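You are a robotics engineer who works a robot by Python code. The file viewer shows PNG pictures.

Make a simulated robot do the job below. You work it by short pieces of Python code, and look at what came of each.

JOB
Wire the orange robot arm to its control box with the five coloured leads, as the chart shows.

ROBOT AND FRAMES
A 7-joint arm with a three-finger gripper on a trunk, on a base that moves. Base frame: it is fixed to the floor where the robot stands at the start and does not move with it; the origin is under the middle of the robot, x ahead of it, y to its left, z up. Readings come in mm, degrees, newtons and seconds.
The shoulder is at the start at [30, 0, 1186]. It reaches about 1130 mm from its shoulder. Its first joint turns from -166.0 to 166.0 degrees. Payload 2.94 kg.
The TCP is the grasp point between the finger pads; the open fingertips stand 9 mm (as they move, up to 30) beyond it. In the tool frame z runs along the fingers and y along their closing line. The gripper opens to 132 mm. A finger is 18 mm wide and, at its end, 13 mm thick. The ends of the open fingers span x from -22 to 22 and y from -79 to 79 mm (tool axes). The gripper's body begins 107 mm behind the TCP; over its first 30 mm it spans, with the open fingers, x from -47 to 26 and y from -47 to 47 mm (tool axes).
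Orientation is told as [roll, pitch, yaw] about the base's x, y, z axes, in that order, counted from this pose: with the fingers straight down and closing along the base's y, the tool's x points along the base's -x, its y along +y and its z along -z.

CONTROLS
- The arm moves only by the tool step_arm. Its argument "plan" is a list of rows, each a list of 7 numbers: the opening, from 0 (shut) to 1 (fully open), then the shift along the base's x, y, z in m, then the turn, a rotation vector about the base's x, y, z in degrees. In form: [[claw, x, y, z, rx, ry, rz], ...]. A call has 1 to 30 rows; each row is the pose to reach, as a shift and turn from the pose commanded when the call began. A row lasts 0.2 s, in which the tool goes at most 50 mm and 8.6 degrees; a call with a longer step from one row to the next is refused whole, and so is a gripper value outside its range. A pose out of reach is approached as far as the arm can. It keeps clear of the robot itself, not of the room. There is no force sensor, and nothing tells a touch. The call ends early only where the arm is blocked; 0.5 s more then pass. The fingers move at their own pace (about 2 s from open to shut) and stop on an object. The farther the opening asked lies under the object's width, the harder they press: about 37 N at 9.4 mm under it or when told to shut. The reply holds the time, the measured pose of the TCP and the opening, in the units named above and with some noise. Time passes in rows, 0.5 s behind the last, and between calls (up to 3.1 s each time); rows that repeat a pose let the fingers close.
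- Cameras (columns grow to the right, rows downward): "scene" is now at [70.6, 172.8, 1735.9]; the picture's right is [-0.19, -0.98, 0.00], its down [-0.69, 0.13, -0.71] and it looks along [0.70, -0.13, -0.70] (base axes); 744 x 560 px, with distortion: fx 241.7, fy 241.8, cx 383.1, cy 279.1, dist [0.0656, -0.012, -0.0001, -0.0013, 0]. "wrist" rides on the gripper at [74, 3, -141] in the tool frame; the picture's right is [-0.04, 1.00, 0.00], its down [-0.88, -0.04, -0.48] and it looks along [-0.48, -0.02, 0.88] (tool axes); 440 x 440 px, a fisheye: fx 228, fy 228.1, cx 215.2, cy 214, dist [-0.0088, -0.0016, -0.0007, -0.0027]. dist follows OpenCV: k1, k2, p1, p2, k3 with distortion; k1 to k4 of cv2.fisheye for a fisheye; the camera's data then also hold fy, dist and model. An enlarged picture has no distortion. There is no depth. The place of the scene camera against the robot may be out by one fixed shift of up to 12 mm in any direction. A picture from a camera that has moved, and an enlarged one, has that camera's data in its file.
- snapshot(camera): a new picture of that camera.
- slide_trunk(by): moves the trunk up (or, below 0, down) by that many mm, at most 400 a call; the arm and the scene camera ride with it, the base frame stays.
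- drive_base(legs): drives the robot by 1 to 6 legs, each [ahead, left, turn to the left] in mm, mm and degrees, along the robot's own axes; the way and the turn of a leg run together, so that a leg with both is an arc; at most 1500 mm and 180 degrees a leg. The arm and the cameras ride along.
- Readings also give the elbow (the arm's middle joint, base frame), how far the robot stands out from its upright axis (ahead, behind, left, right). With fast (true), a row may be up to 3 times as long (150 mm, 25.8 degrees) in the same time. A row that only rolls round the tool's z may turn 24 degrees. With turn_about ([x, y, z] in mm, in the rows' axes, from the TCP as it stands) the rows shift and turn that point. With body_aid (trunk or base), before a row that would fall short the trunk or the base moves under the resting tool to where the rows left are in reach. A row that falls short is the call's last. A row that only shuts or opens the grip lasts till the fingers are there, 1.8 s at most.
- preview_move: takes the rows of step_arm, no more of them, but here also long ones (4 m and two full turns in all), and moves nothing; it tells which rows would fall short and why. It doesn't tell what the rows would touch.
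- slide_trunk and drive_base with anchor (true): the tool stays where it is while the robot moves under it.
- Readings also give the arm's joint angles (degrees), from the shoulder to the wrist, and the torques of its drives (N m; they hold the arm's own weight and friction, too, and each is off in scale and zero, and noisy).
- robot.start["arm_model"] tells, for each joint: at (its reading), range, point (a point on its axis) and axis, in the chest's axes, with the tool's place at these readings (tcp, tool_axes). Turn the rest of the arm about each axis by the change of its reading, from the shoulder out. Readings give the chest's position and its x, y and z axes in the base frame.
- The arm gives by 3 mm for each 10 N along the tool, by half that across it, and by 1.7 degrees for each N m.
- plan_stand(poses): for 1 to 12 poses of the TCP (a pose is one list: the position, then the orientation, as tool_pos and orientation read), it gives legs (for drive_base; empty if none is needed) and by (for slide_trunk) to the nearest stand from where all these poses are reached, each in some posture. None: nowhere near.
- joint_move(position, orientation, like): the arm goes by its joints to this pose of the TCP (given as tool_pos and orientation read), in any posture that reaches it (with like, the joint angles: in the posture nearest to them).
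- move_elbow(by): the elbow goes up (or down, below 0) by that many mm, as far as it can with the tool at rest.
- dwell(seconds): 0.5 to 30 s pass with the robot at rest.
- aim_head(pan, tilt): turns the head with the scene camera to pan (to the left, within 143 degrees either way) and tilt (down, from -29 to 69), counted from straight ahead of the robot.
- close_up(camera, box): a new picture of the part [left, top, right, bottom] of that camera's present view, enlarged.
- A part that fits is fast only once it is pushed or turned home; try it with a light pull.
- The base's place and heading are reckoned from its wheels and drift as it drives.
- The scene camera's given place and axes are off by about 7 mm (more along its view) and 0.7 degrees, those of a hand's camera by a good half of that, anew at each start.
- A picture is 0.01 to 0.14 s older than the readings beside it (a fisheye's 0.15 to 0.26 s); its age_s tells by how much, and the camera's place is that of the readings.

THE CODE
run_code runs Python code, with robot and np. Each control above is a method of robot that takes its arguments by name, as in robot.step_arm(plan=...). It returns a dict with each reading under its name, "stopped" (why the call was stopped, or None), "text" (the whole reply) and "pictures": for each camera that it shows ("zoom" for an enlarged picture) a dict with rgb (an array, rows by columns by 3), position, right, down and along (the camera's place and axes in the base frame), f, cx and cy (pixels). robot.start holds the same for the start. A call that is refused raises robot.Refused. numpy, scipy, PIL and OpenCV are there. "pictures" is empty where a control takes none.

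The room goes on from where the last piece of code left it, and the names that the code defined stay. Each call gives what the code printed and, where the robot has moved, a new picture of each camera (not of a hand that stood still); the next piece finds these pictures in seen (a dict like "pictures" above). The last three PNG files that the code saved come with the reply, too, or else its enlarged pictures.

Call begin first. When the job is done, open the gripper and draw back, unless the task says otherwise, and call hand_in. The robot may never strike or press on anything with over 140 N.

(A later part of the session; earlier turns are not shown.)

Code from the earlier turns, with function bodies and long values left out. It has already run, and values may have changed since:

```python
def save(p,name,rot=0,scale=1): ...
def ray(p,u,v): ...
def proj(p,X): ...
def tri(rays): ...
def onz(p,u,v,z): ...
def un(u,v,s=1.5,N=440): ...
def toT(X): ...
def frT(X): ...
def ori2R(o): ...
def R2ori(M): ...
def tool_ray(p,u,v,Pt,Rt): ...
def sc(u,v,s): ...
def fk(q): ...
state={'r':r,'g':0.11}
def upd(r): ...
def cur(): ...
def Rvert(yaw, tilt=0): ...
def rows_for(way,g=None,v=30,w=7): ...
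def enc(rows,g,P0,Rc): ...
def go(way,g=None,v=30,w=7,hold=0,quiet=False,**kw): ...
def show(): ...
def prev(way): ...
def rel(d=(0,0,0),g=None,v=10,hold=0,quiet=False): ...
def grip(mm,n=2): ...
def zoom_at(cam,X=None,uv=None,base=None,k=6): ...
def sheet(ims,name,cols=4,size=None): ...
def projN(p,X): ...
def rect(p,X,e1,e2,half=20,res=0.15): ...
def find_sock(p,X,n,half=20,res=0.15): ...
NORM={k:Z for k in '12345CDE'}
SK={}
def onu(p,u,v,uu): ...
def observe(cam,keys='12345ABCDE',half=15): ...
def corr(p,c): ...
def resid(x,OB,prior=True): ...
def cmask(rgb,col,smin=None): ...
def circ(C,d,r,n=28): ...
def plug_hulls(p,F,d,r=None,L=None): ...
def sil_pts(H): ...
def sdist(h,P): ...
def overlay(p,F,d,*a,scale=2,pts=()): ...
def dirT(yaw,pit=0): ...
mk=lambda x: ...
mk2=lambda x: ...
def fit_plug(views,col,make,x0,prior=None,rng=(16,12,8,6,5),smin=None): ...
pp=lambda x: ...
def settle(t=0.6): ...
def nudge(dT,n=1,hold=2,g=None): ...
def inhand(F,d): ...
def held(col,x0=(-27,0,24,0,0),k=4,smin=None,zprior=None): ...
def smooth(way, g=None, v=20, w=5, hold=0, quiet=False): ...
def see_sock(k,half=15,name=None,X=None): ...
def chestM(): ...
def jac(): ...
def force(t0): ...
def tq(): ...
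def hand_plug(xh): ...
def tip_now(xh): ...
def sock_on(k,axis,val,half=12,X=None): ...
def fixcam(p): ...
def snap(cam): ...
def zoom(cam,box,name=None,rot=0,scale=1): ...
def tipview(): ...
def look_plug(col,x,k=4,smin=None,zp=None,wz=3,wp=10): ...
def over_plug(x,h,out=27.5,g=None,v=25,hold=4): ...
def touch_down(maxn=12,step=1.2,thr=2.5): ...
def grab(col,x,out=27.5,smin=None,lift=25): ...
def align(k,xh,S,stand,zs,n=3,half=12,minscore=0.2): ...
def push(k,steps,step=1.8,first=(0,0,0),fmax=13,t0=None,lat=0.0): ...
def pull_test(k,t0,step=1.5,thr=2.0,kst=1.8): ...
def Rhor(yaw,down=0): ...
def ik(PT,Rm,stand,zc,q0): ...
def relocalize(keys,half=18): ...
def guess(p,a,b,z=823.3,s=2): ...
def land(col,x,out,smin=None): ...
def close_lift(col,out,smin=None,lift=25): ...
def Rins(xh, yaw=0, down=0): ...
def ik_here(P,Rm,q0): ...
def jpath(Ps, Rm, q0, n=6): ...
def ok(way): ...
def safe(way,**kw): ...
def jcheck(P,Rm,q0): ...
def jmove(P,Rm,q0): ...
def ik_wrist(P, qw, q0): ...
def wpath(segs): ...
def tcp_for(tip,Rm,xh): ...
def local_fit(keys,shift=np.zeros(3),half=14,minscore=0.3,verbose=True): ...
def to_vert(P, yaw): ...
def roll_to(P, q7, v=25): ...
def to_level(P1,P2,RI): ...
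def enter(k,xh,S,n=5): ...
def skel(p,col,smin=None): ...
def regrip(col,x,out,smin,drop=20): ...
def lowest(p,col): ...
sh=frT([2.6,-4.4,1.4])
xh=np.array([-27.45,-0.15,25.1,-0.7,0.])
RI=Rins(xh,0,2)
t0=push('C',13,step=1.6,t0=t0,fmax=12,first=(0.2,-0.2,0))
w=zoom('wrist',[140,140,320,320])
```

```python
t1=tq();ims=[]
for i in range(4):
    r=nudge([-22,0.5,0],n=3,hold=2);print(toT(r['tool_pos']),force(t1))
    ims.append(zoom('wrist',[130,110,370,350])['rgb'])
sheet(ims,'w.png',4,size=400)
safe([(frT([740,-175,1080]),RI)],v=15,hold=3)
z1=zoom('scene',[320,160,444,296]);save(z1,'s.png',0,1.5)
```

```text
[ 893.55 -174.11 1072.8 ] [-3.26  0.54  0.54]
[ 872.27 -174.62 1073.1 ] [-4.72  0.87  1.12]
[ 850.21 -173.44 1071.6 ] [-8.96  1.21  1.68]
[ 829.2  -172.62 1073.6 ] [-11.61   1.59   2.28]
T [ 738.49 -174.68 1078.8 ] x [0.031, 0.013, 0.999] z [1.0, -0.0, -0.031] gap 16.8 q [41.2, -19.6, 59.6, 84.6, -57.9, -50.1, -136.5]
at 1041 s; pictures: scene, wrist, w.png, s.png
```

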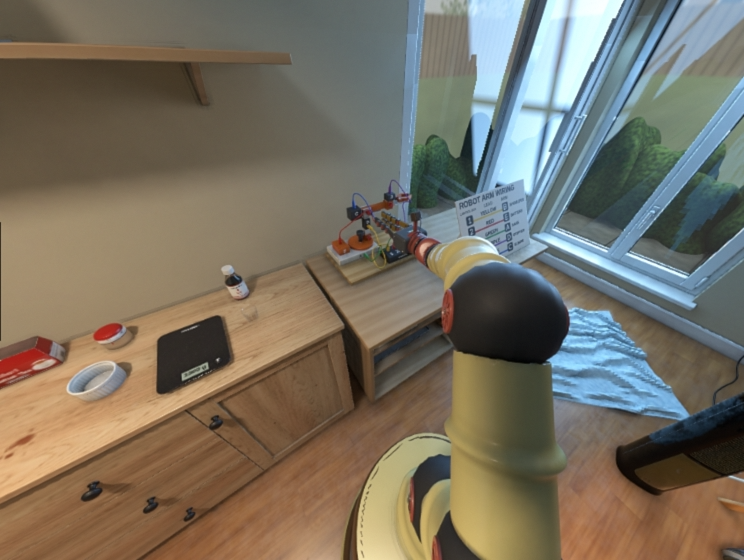

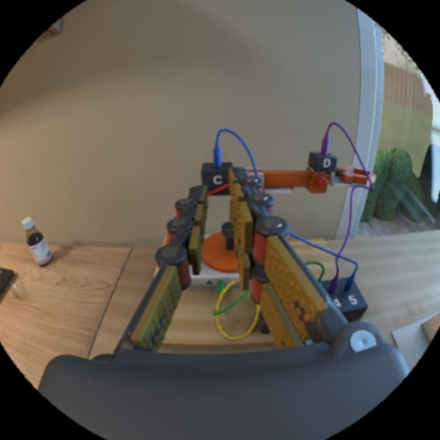

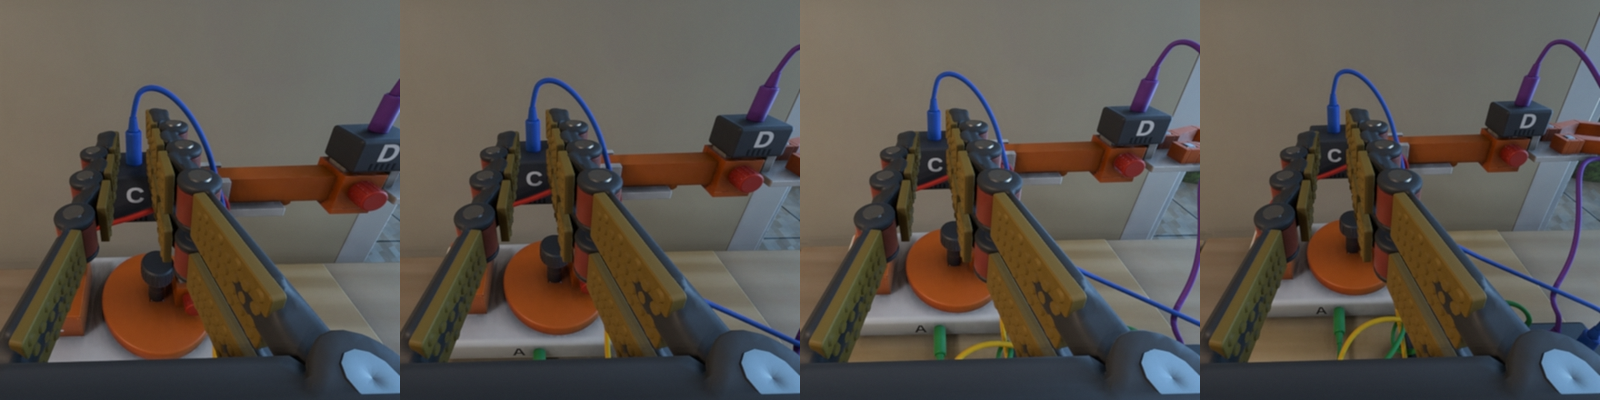

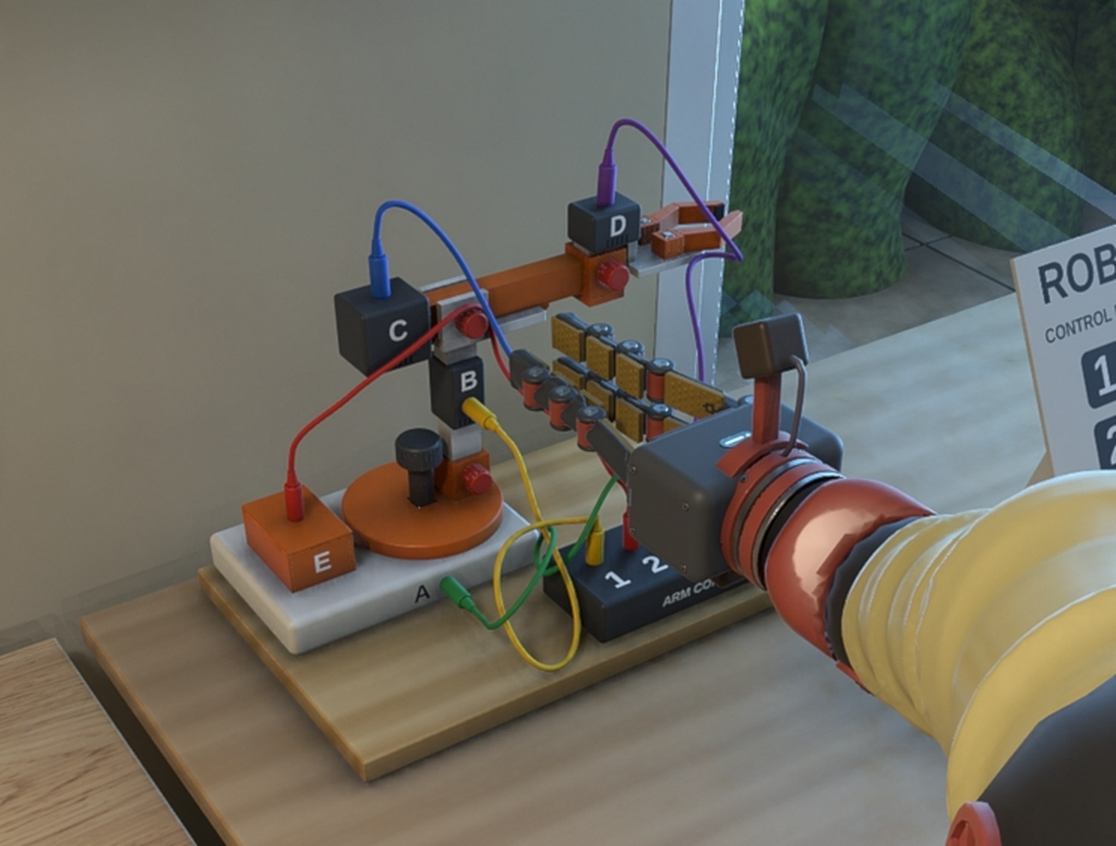

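```python
safe([(frT([680,-200,1080]),RI)],v=15,quiet=True)
grip(132,6)
def views(keys,k=6):
    b=snap('wrist');return [zoom_at('wrist',SK[q]+sh+NORM[q]*8,base=b,k=k)['rgb'] for q in keys]
safe([(frT([700,-250,1050]),RI)],v=15,hold=3)
A1=views('CD',8)
safe([(frT([680,-300,900]),RI)],v=15,hold=4)
b=snap('wrist');save(b,'w.png',0,2)
A2=views('12345',8)
sheet(A1+A2,'z1.png',4,size=440)
```

```text
T [ 700.45 -250.31 1049.3 ] x [0.034, 0.01, 0.999] z [0.999, 0.003, -0.034] gap 132.0 q [50.7, -13.7, 59.5, 81.2, -64.7, -58.0, -134.4]
T [ 679.69 -298.46  899.5 ] x [0.034, 0.01, 0.999] z [0.999, 0.002, -0.034] gap 132.0 q [55.8, 0.2, 67.2, 73.4, -62.8, -67.4, -146.5]
at 1052 s; pictures: scene, wrist, w.png, z1.png
```

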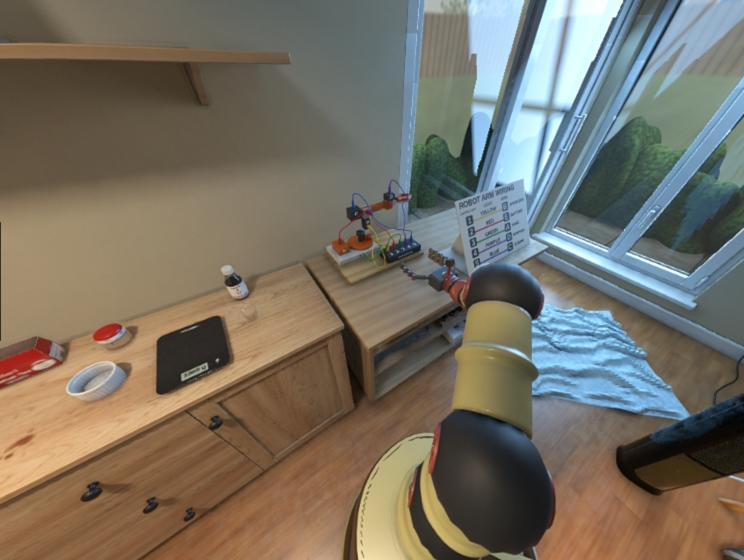

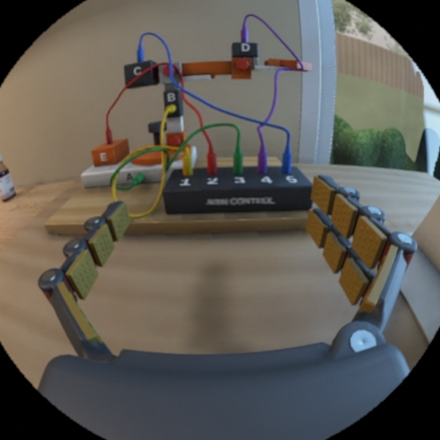

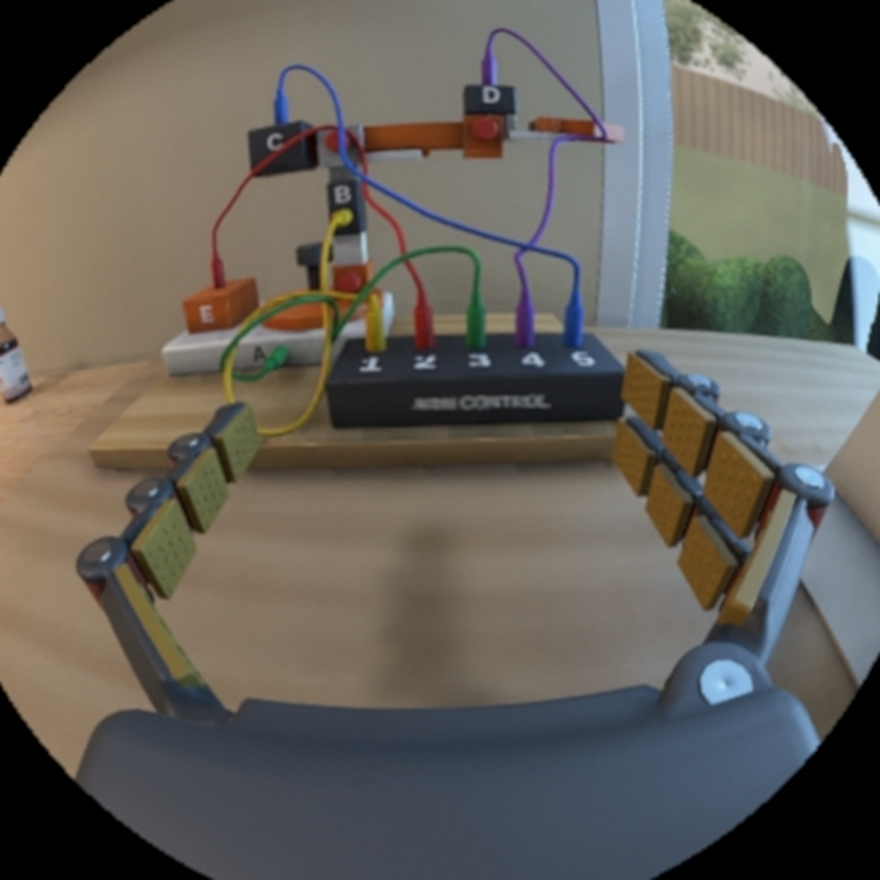

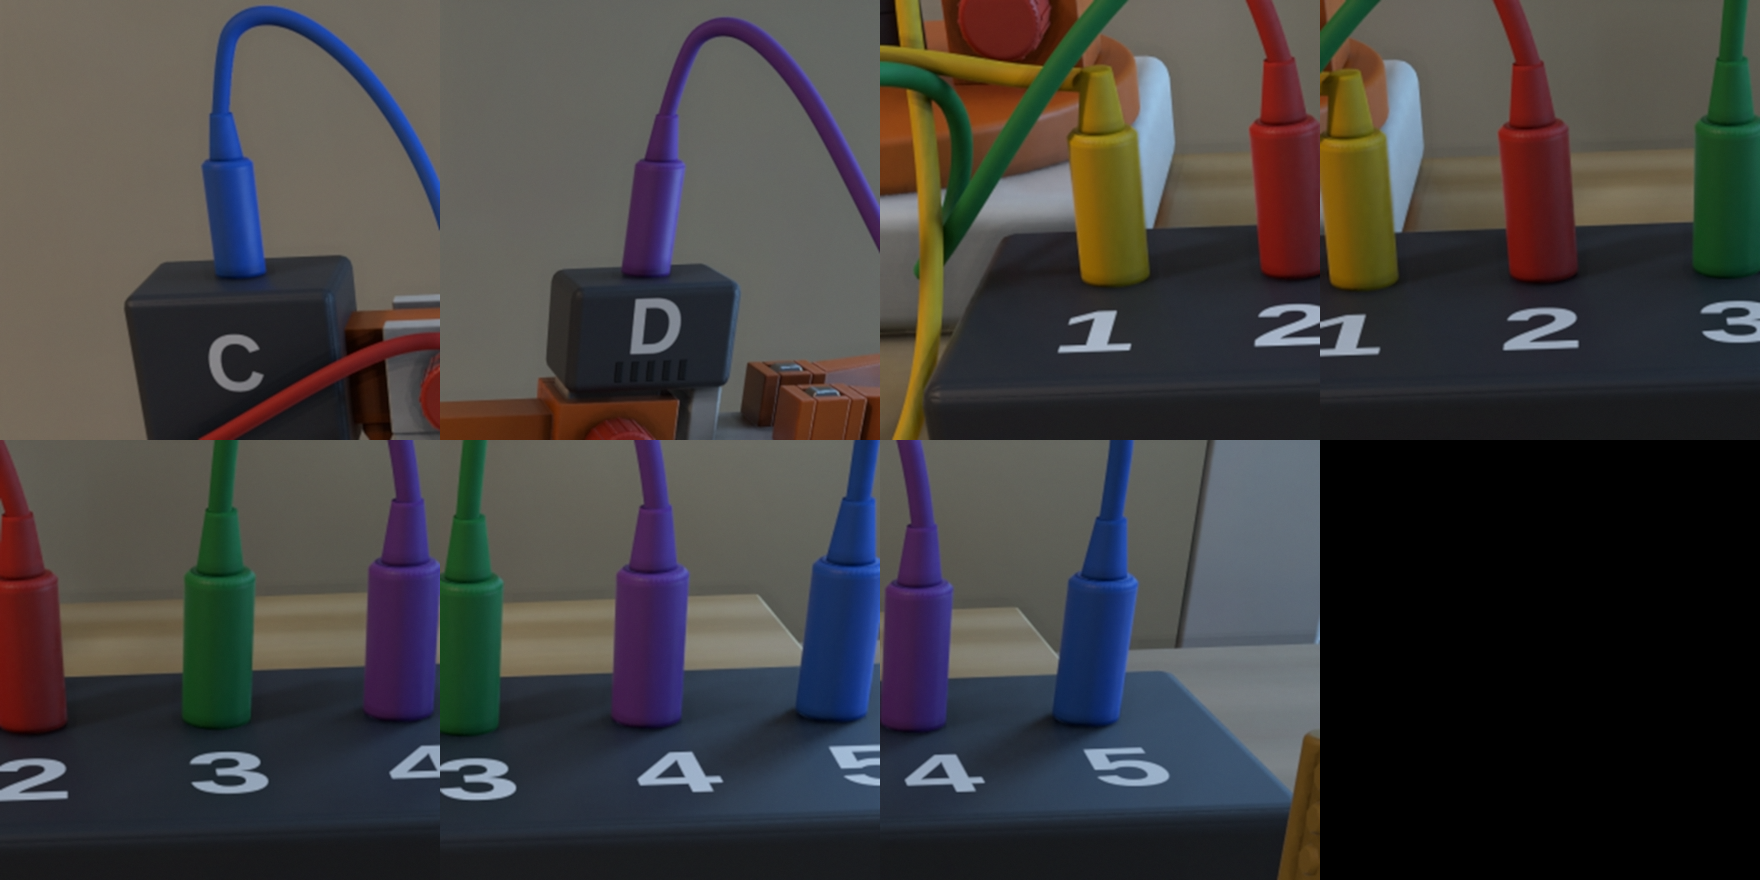

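```python
safe([(frT([680,-290,1000]),RI),(frT([720,-70,1000]),RI)],v=15,hold=4)
A3=views('ABE',8)
safe([(frT([660,-230,1120]),RI)],v=18,hold=4)
b=snap('scene')
A4=[zoom_at('scene',SK[q]+NORM[q]*8,base=b,k=14)['rgb'] for q in 'ABE']
sheet(A3+A4,'z1.png',3,size=520)
```

```text
T [ 720.06  -70.17 1000.5 ] x [0.034, 0.019, 0.999] z [0.999, 0.003, -0.034] gap 132.0 q [31.1, -28.9, 69.1, 94.8, -40.7, -50.8, -153.6]
T [ 660.58 -231.92 1120.6 ] x [0.034, 0.009, 0.999] z [0.999, -0.004, -0.034] gap 132.0 q [53.0, -21.5, 54.5, 87.9, -69.9, -57.0, -126.9]
at 1063 s; pictures: scene, wrist, z1.png
```

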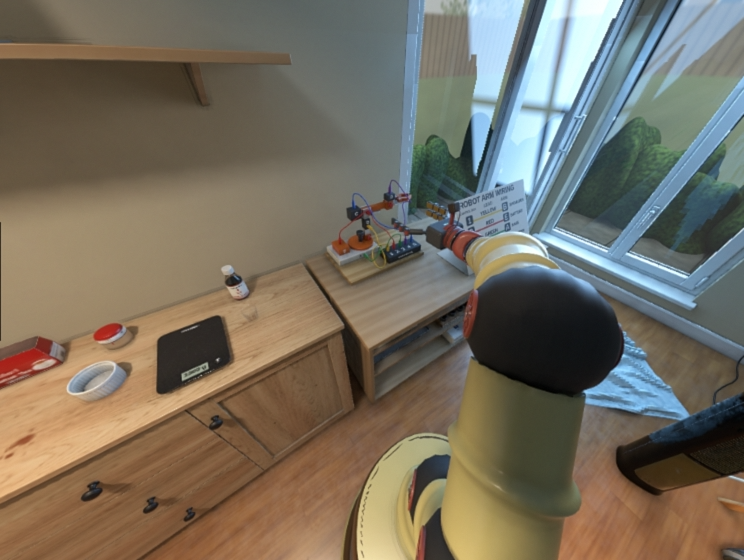

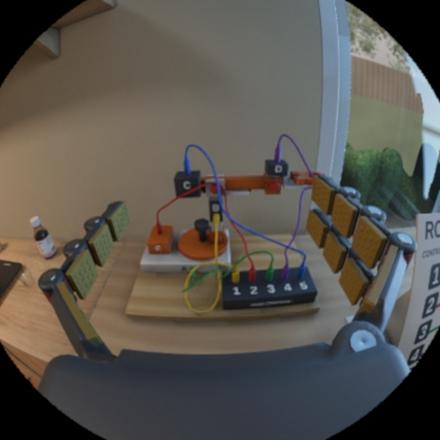

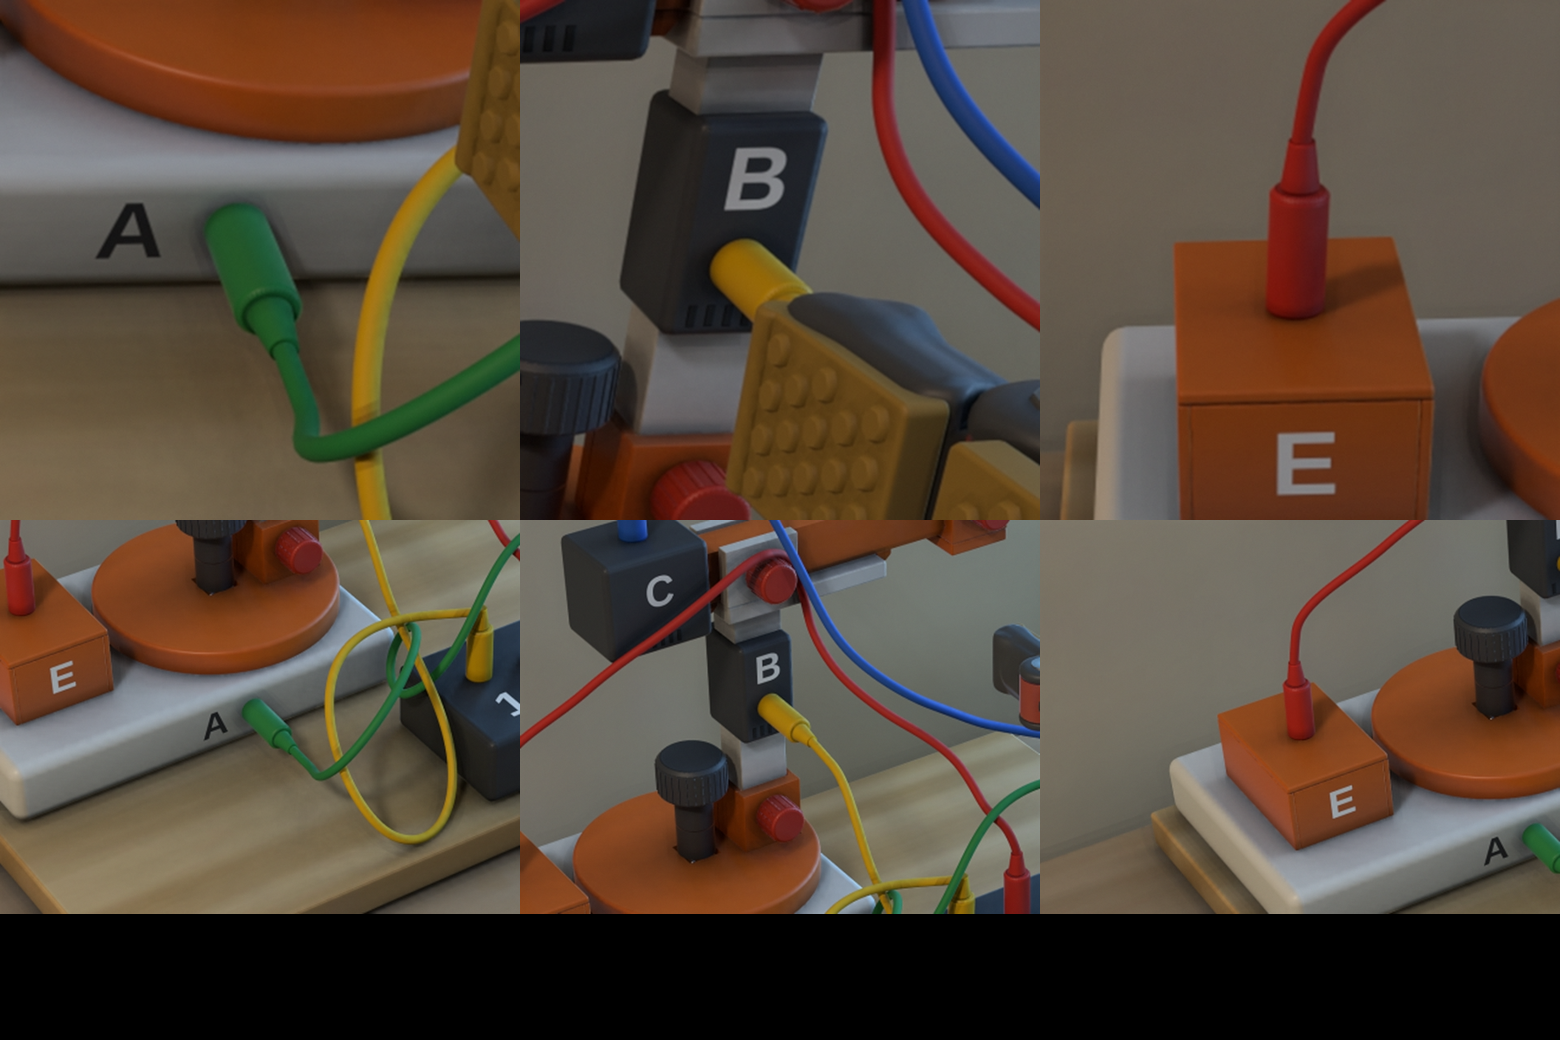

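```python
safe([(frT([640,-170,1080]),RI)],v=15,hold=3,quiet=True)
to_vert(frT([560,-60,1100]),20)
settle(3)
z1=zoom('scene',[320,160,550,300]);save(z1,'s.png',0,2)
w=snap('wrist');save(w,'w.png',0,2);show()
```

```text
STOPPED: stopped in row 8: the arm was blocked (arm near the robot's body); the commanded pose is now the measured one
time_s: 1065.4
tool_pos: [656.9, 148.1, 1091.5]
orientation: [15.9, 88.0, -135.4]
finger_gap: 132.0
joint angles: [50.6, -27.9, 58.0, 94.6, -65.7, -56.7, -132.1]
joint torques: [1.63, -16.78, -24.72, -10.57, 0.99, -1.43, -0.26]
elbow: [79.7, 151.5, 1303.7]
joints allow a turn about the tool's z of: [310.0, 0.0]
trunk travel left (down, up): [2.0, 542.0]
robot x, y, heading: [12.7, 151.4, 29.6]
stands out: [568.0, 292.0, 270.0, 407.0]
chest position: [16.5, 151.1, 932.4]
chest axes: [[0.8698, 0.4933, -0.0022], [-0.4933, 0.8698, 0.0008], [0.0024, 0.0004, 1.0]]
head pan, tilt: [-34.9, 42.0]
stopped in row 8: the arm was blocked (arm near the robot's body); the commanded pose is now the measured one
Traceback (most recent call last):
  File "code146", line 1, in <module>
    safe([(frT([640,-170,1080]),RI)],v=15,hold=3,quiet=True)
    ~~~~^^^^^^^^^^^^^^^^^^^^^^^^^^^^^^^^^^^^^^^^^^^^^^^^^^^^
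  File "code54", line 21, in safe
    return smooth(way,**kw)
  File "code29", line 14, in smooth
    return go(pts,g,v=49,w=8.5,hold=hold,quiet=quiet)
  File "code9", line 35, in go
    print(r['text']);raise Exception('short')
                     ^^^^^^^^^^^^^^^^^^^^^^^^
Exception: short
at 1065 s; pictures: scene, wrist
```

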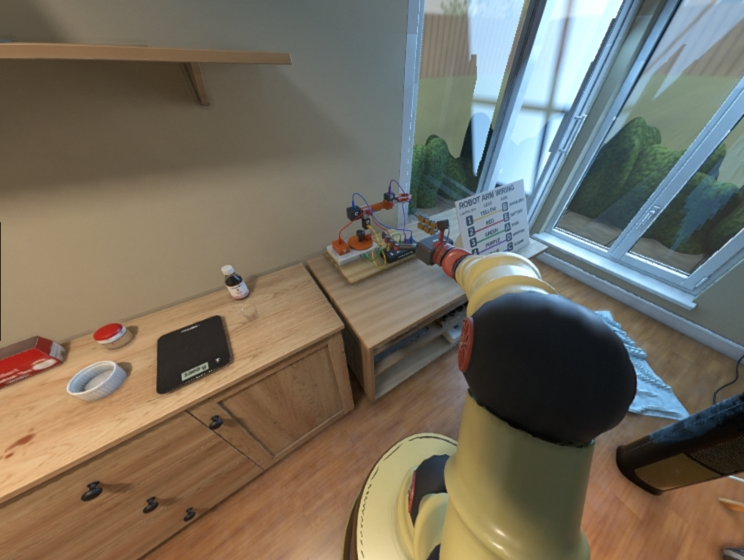

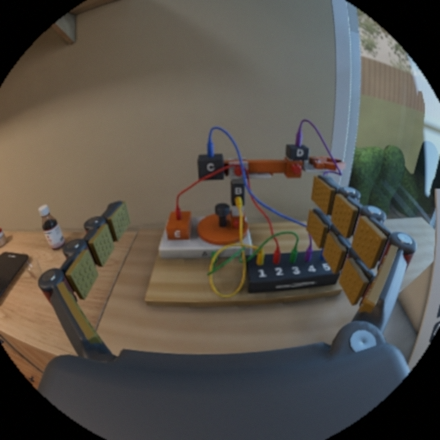

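```python
safe([(frT([665,-232,1125]),RI)],v=10,hold=3)
settle(3);show();print(state['r']['joint torques'])
z1=zoom('scene',[320,160,550,300]);save(z1,'s.png',0,2)
w=zoom('wrist',[120,110,350,340]);save(w,'w.png',0,2)
```

```text
T [ 662.99 -233.14 1123.4 ] x [0.034, 0.009, 0.999] z [0.999, -0.005, -0.034] gap 132.0 q [52.6, -21.2, 54.2, 87.4, -69.9, -56.5, -126.4]
T [ 662.99 -233.14 1123.4 ] x [0.034, 0.009, 0.999] z [0.999, -0.005, -0.034] gap 132.0 q [52.6, -21.2, 54.2, 87.4, -69.9, -56.5, -126.4]
[1.39, -19.21, -25.51, -10.68, 1.09, -1.23, -0.28]
at 1071 s; pictures: scene, wrist, s.png, w.png
```

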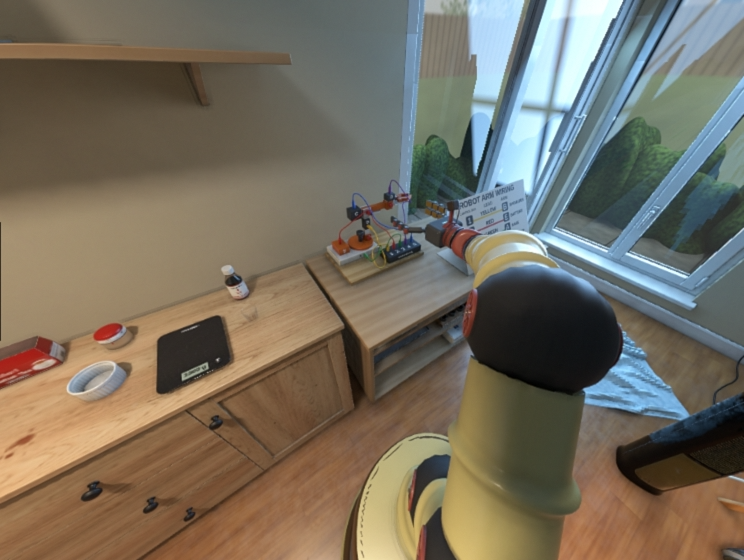

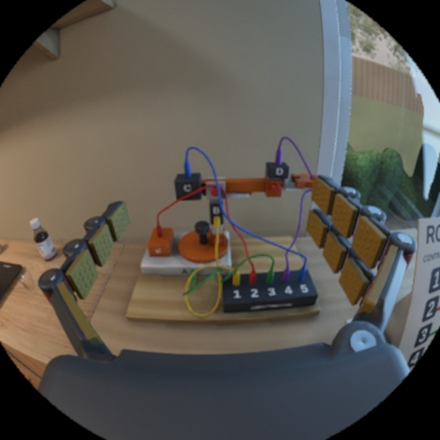

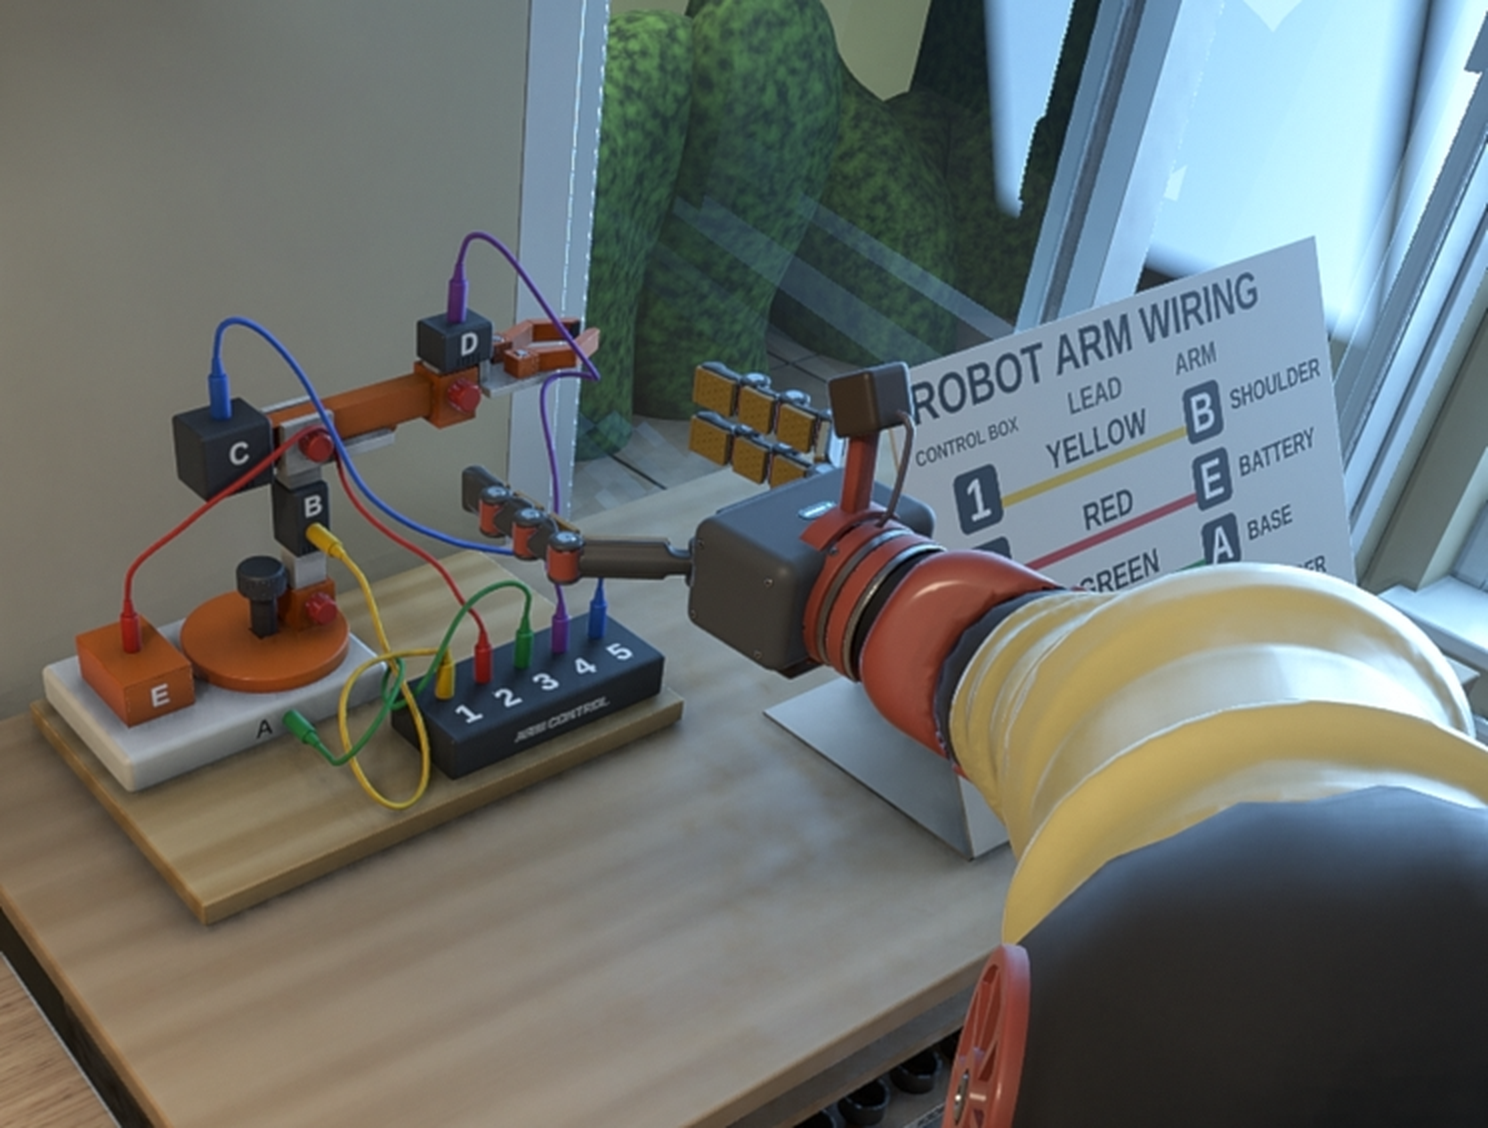

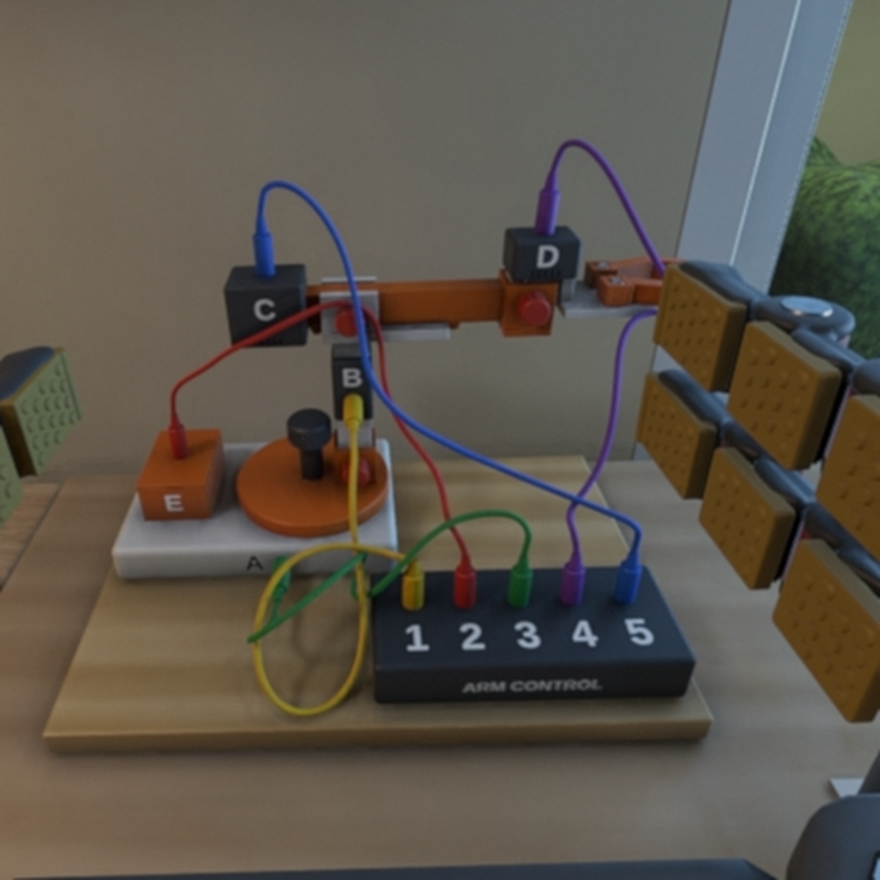

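Request:
hand_in()

```text
Handed in.
```

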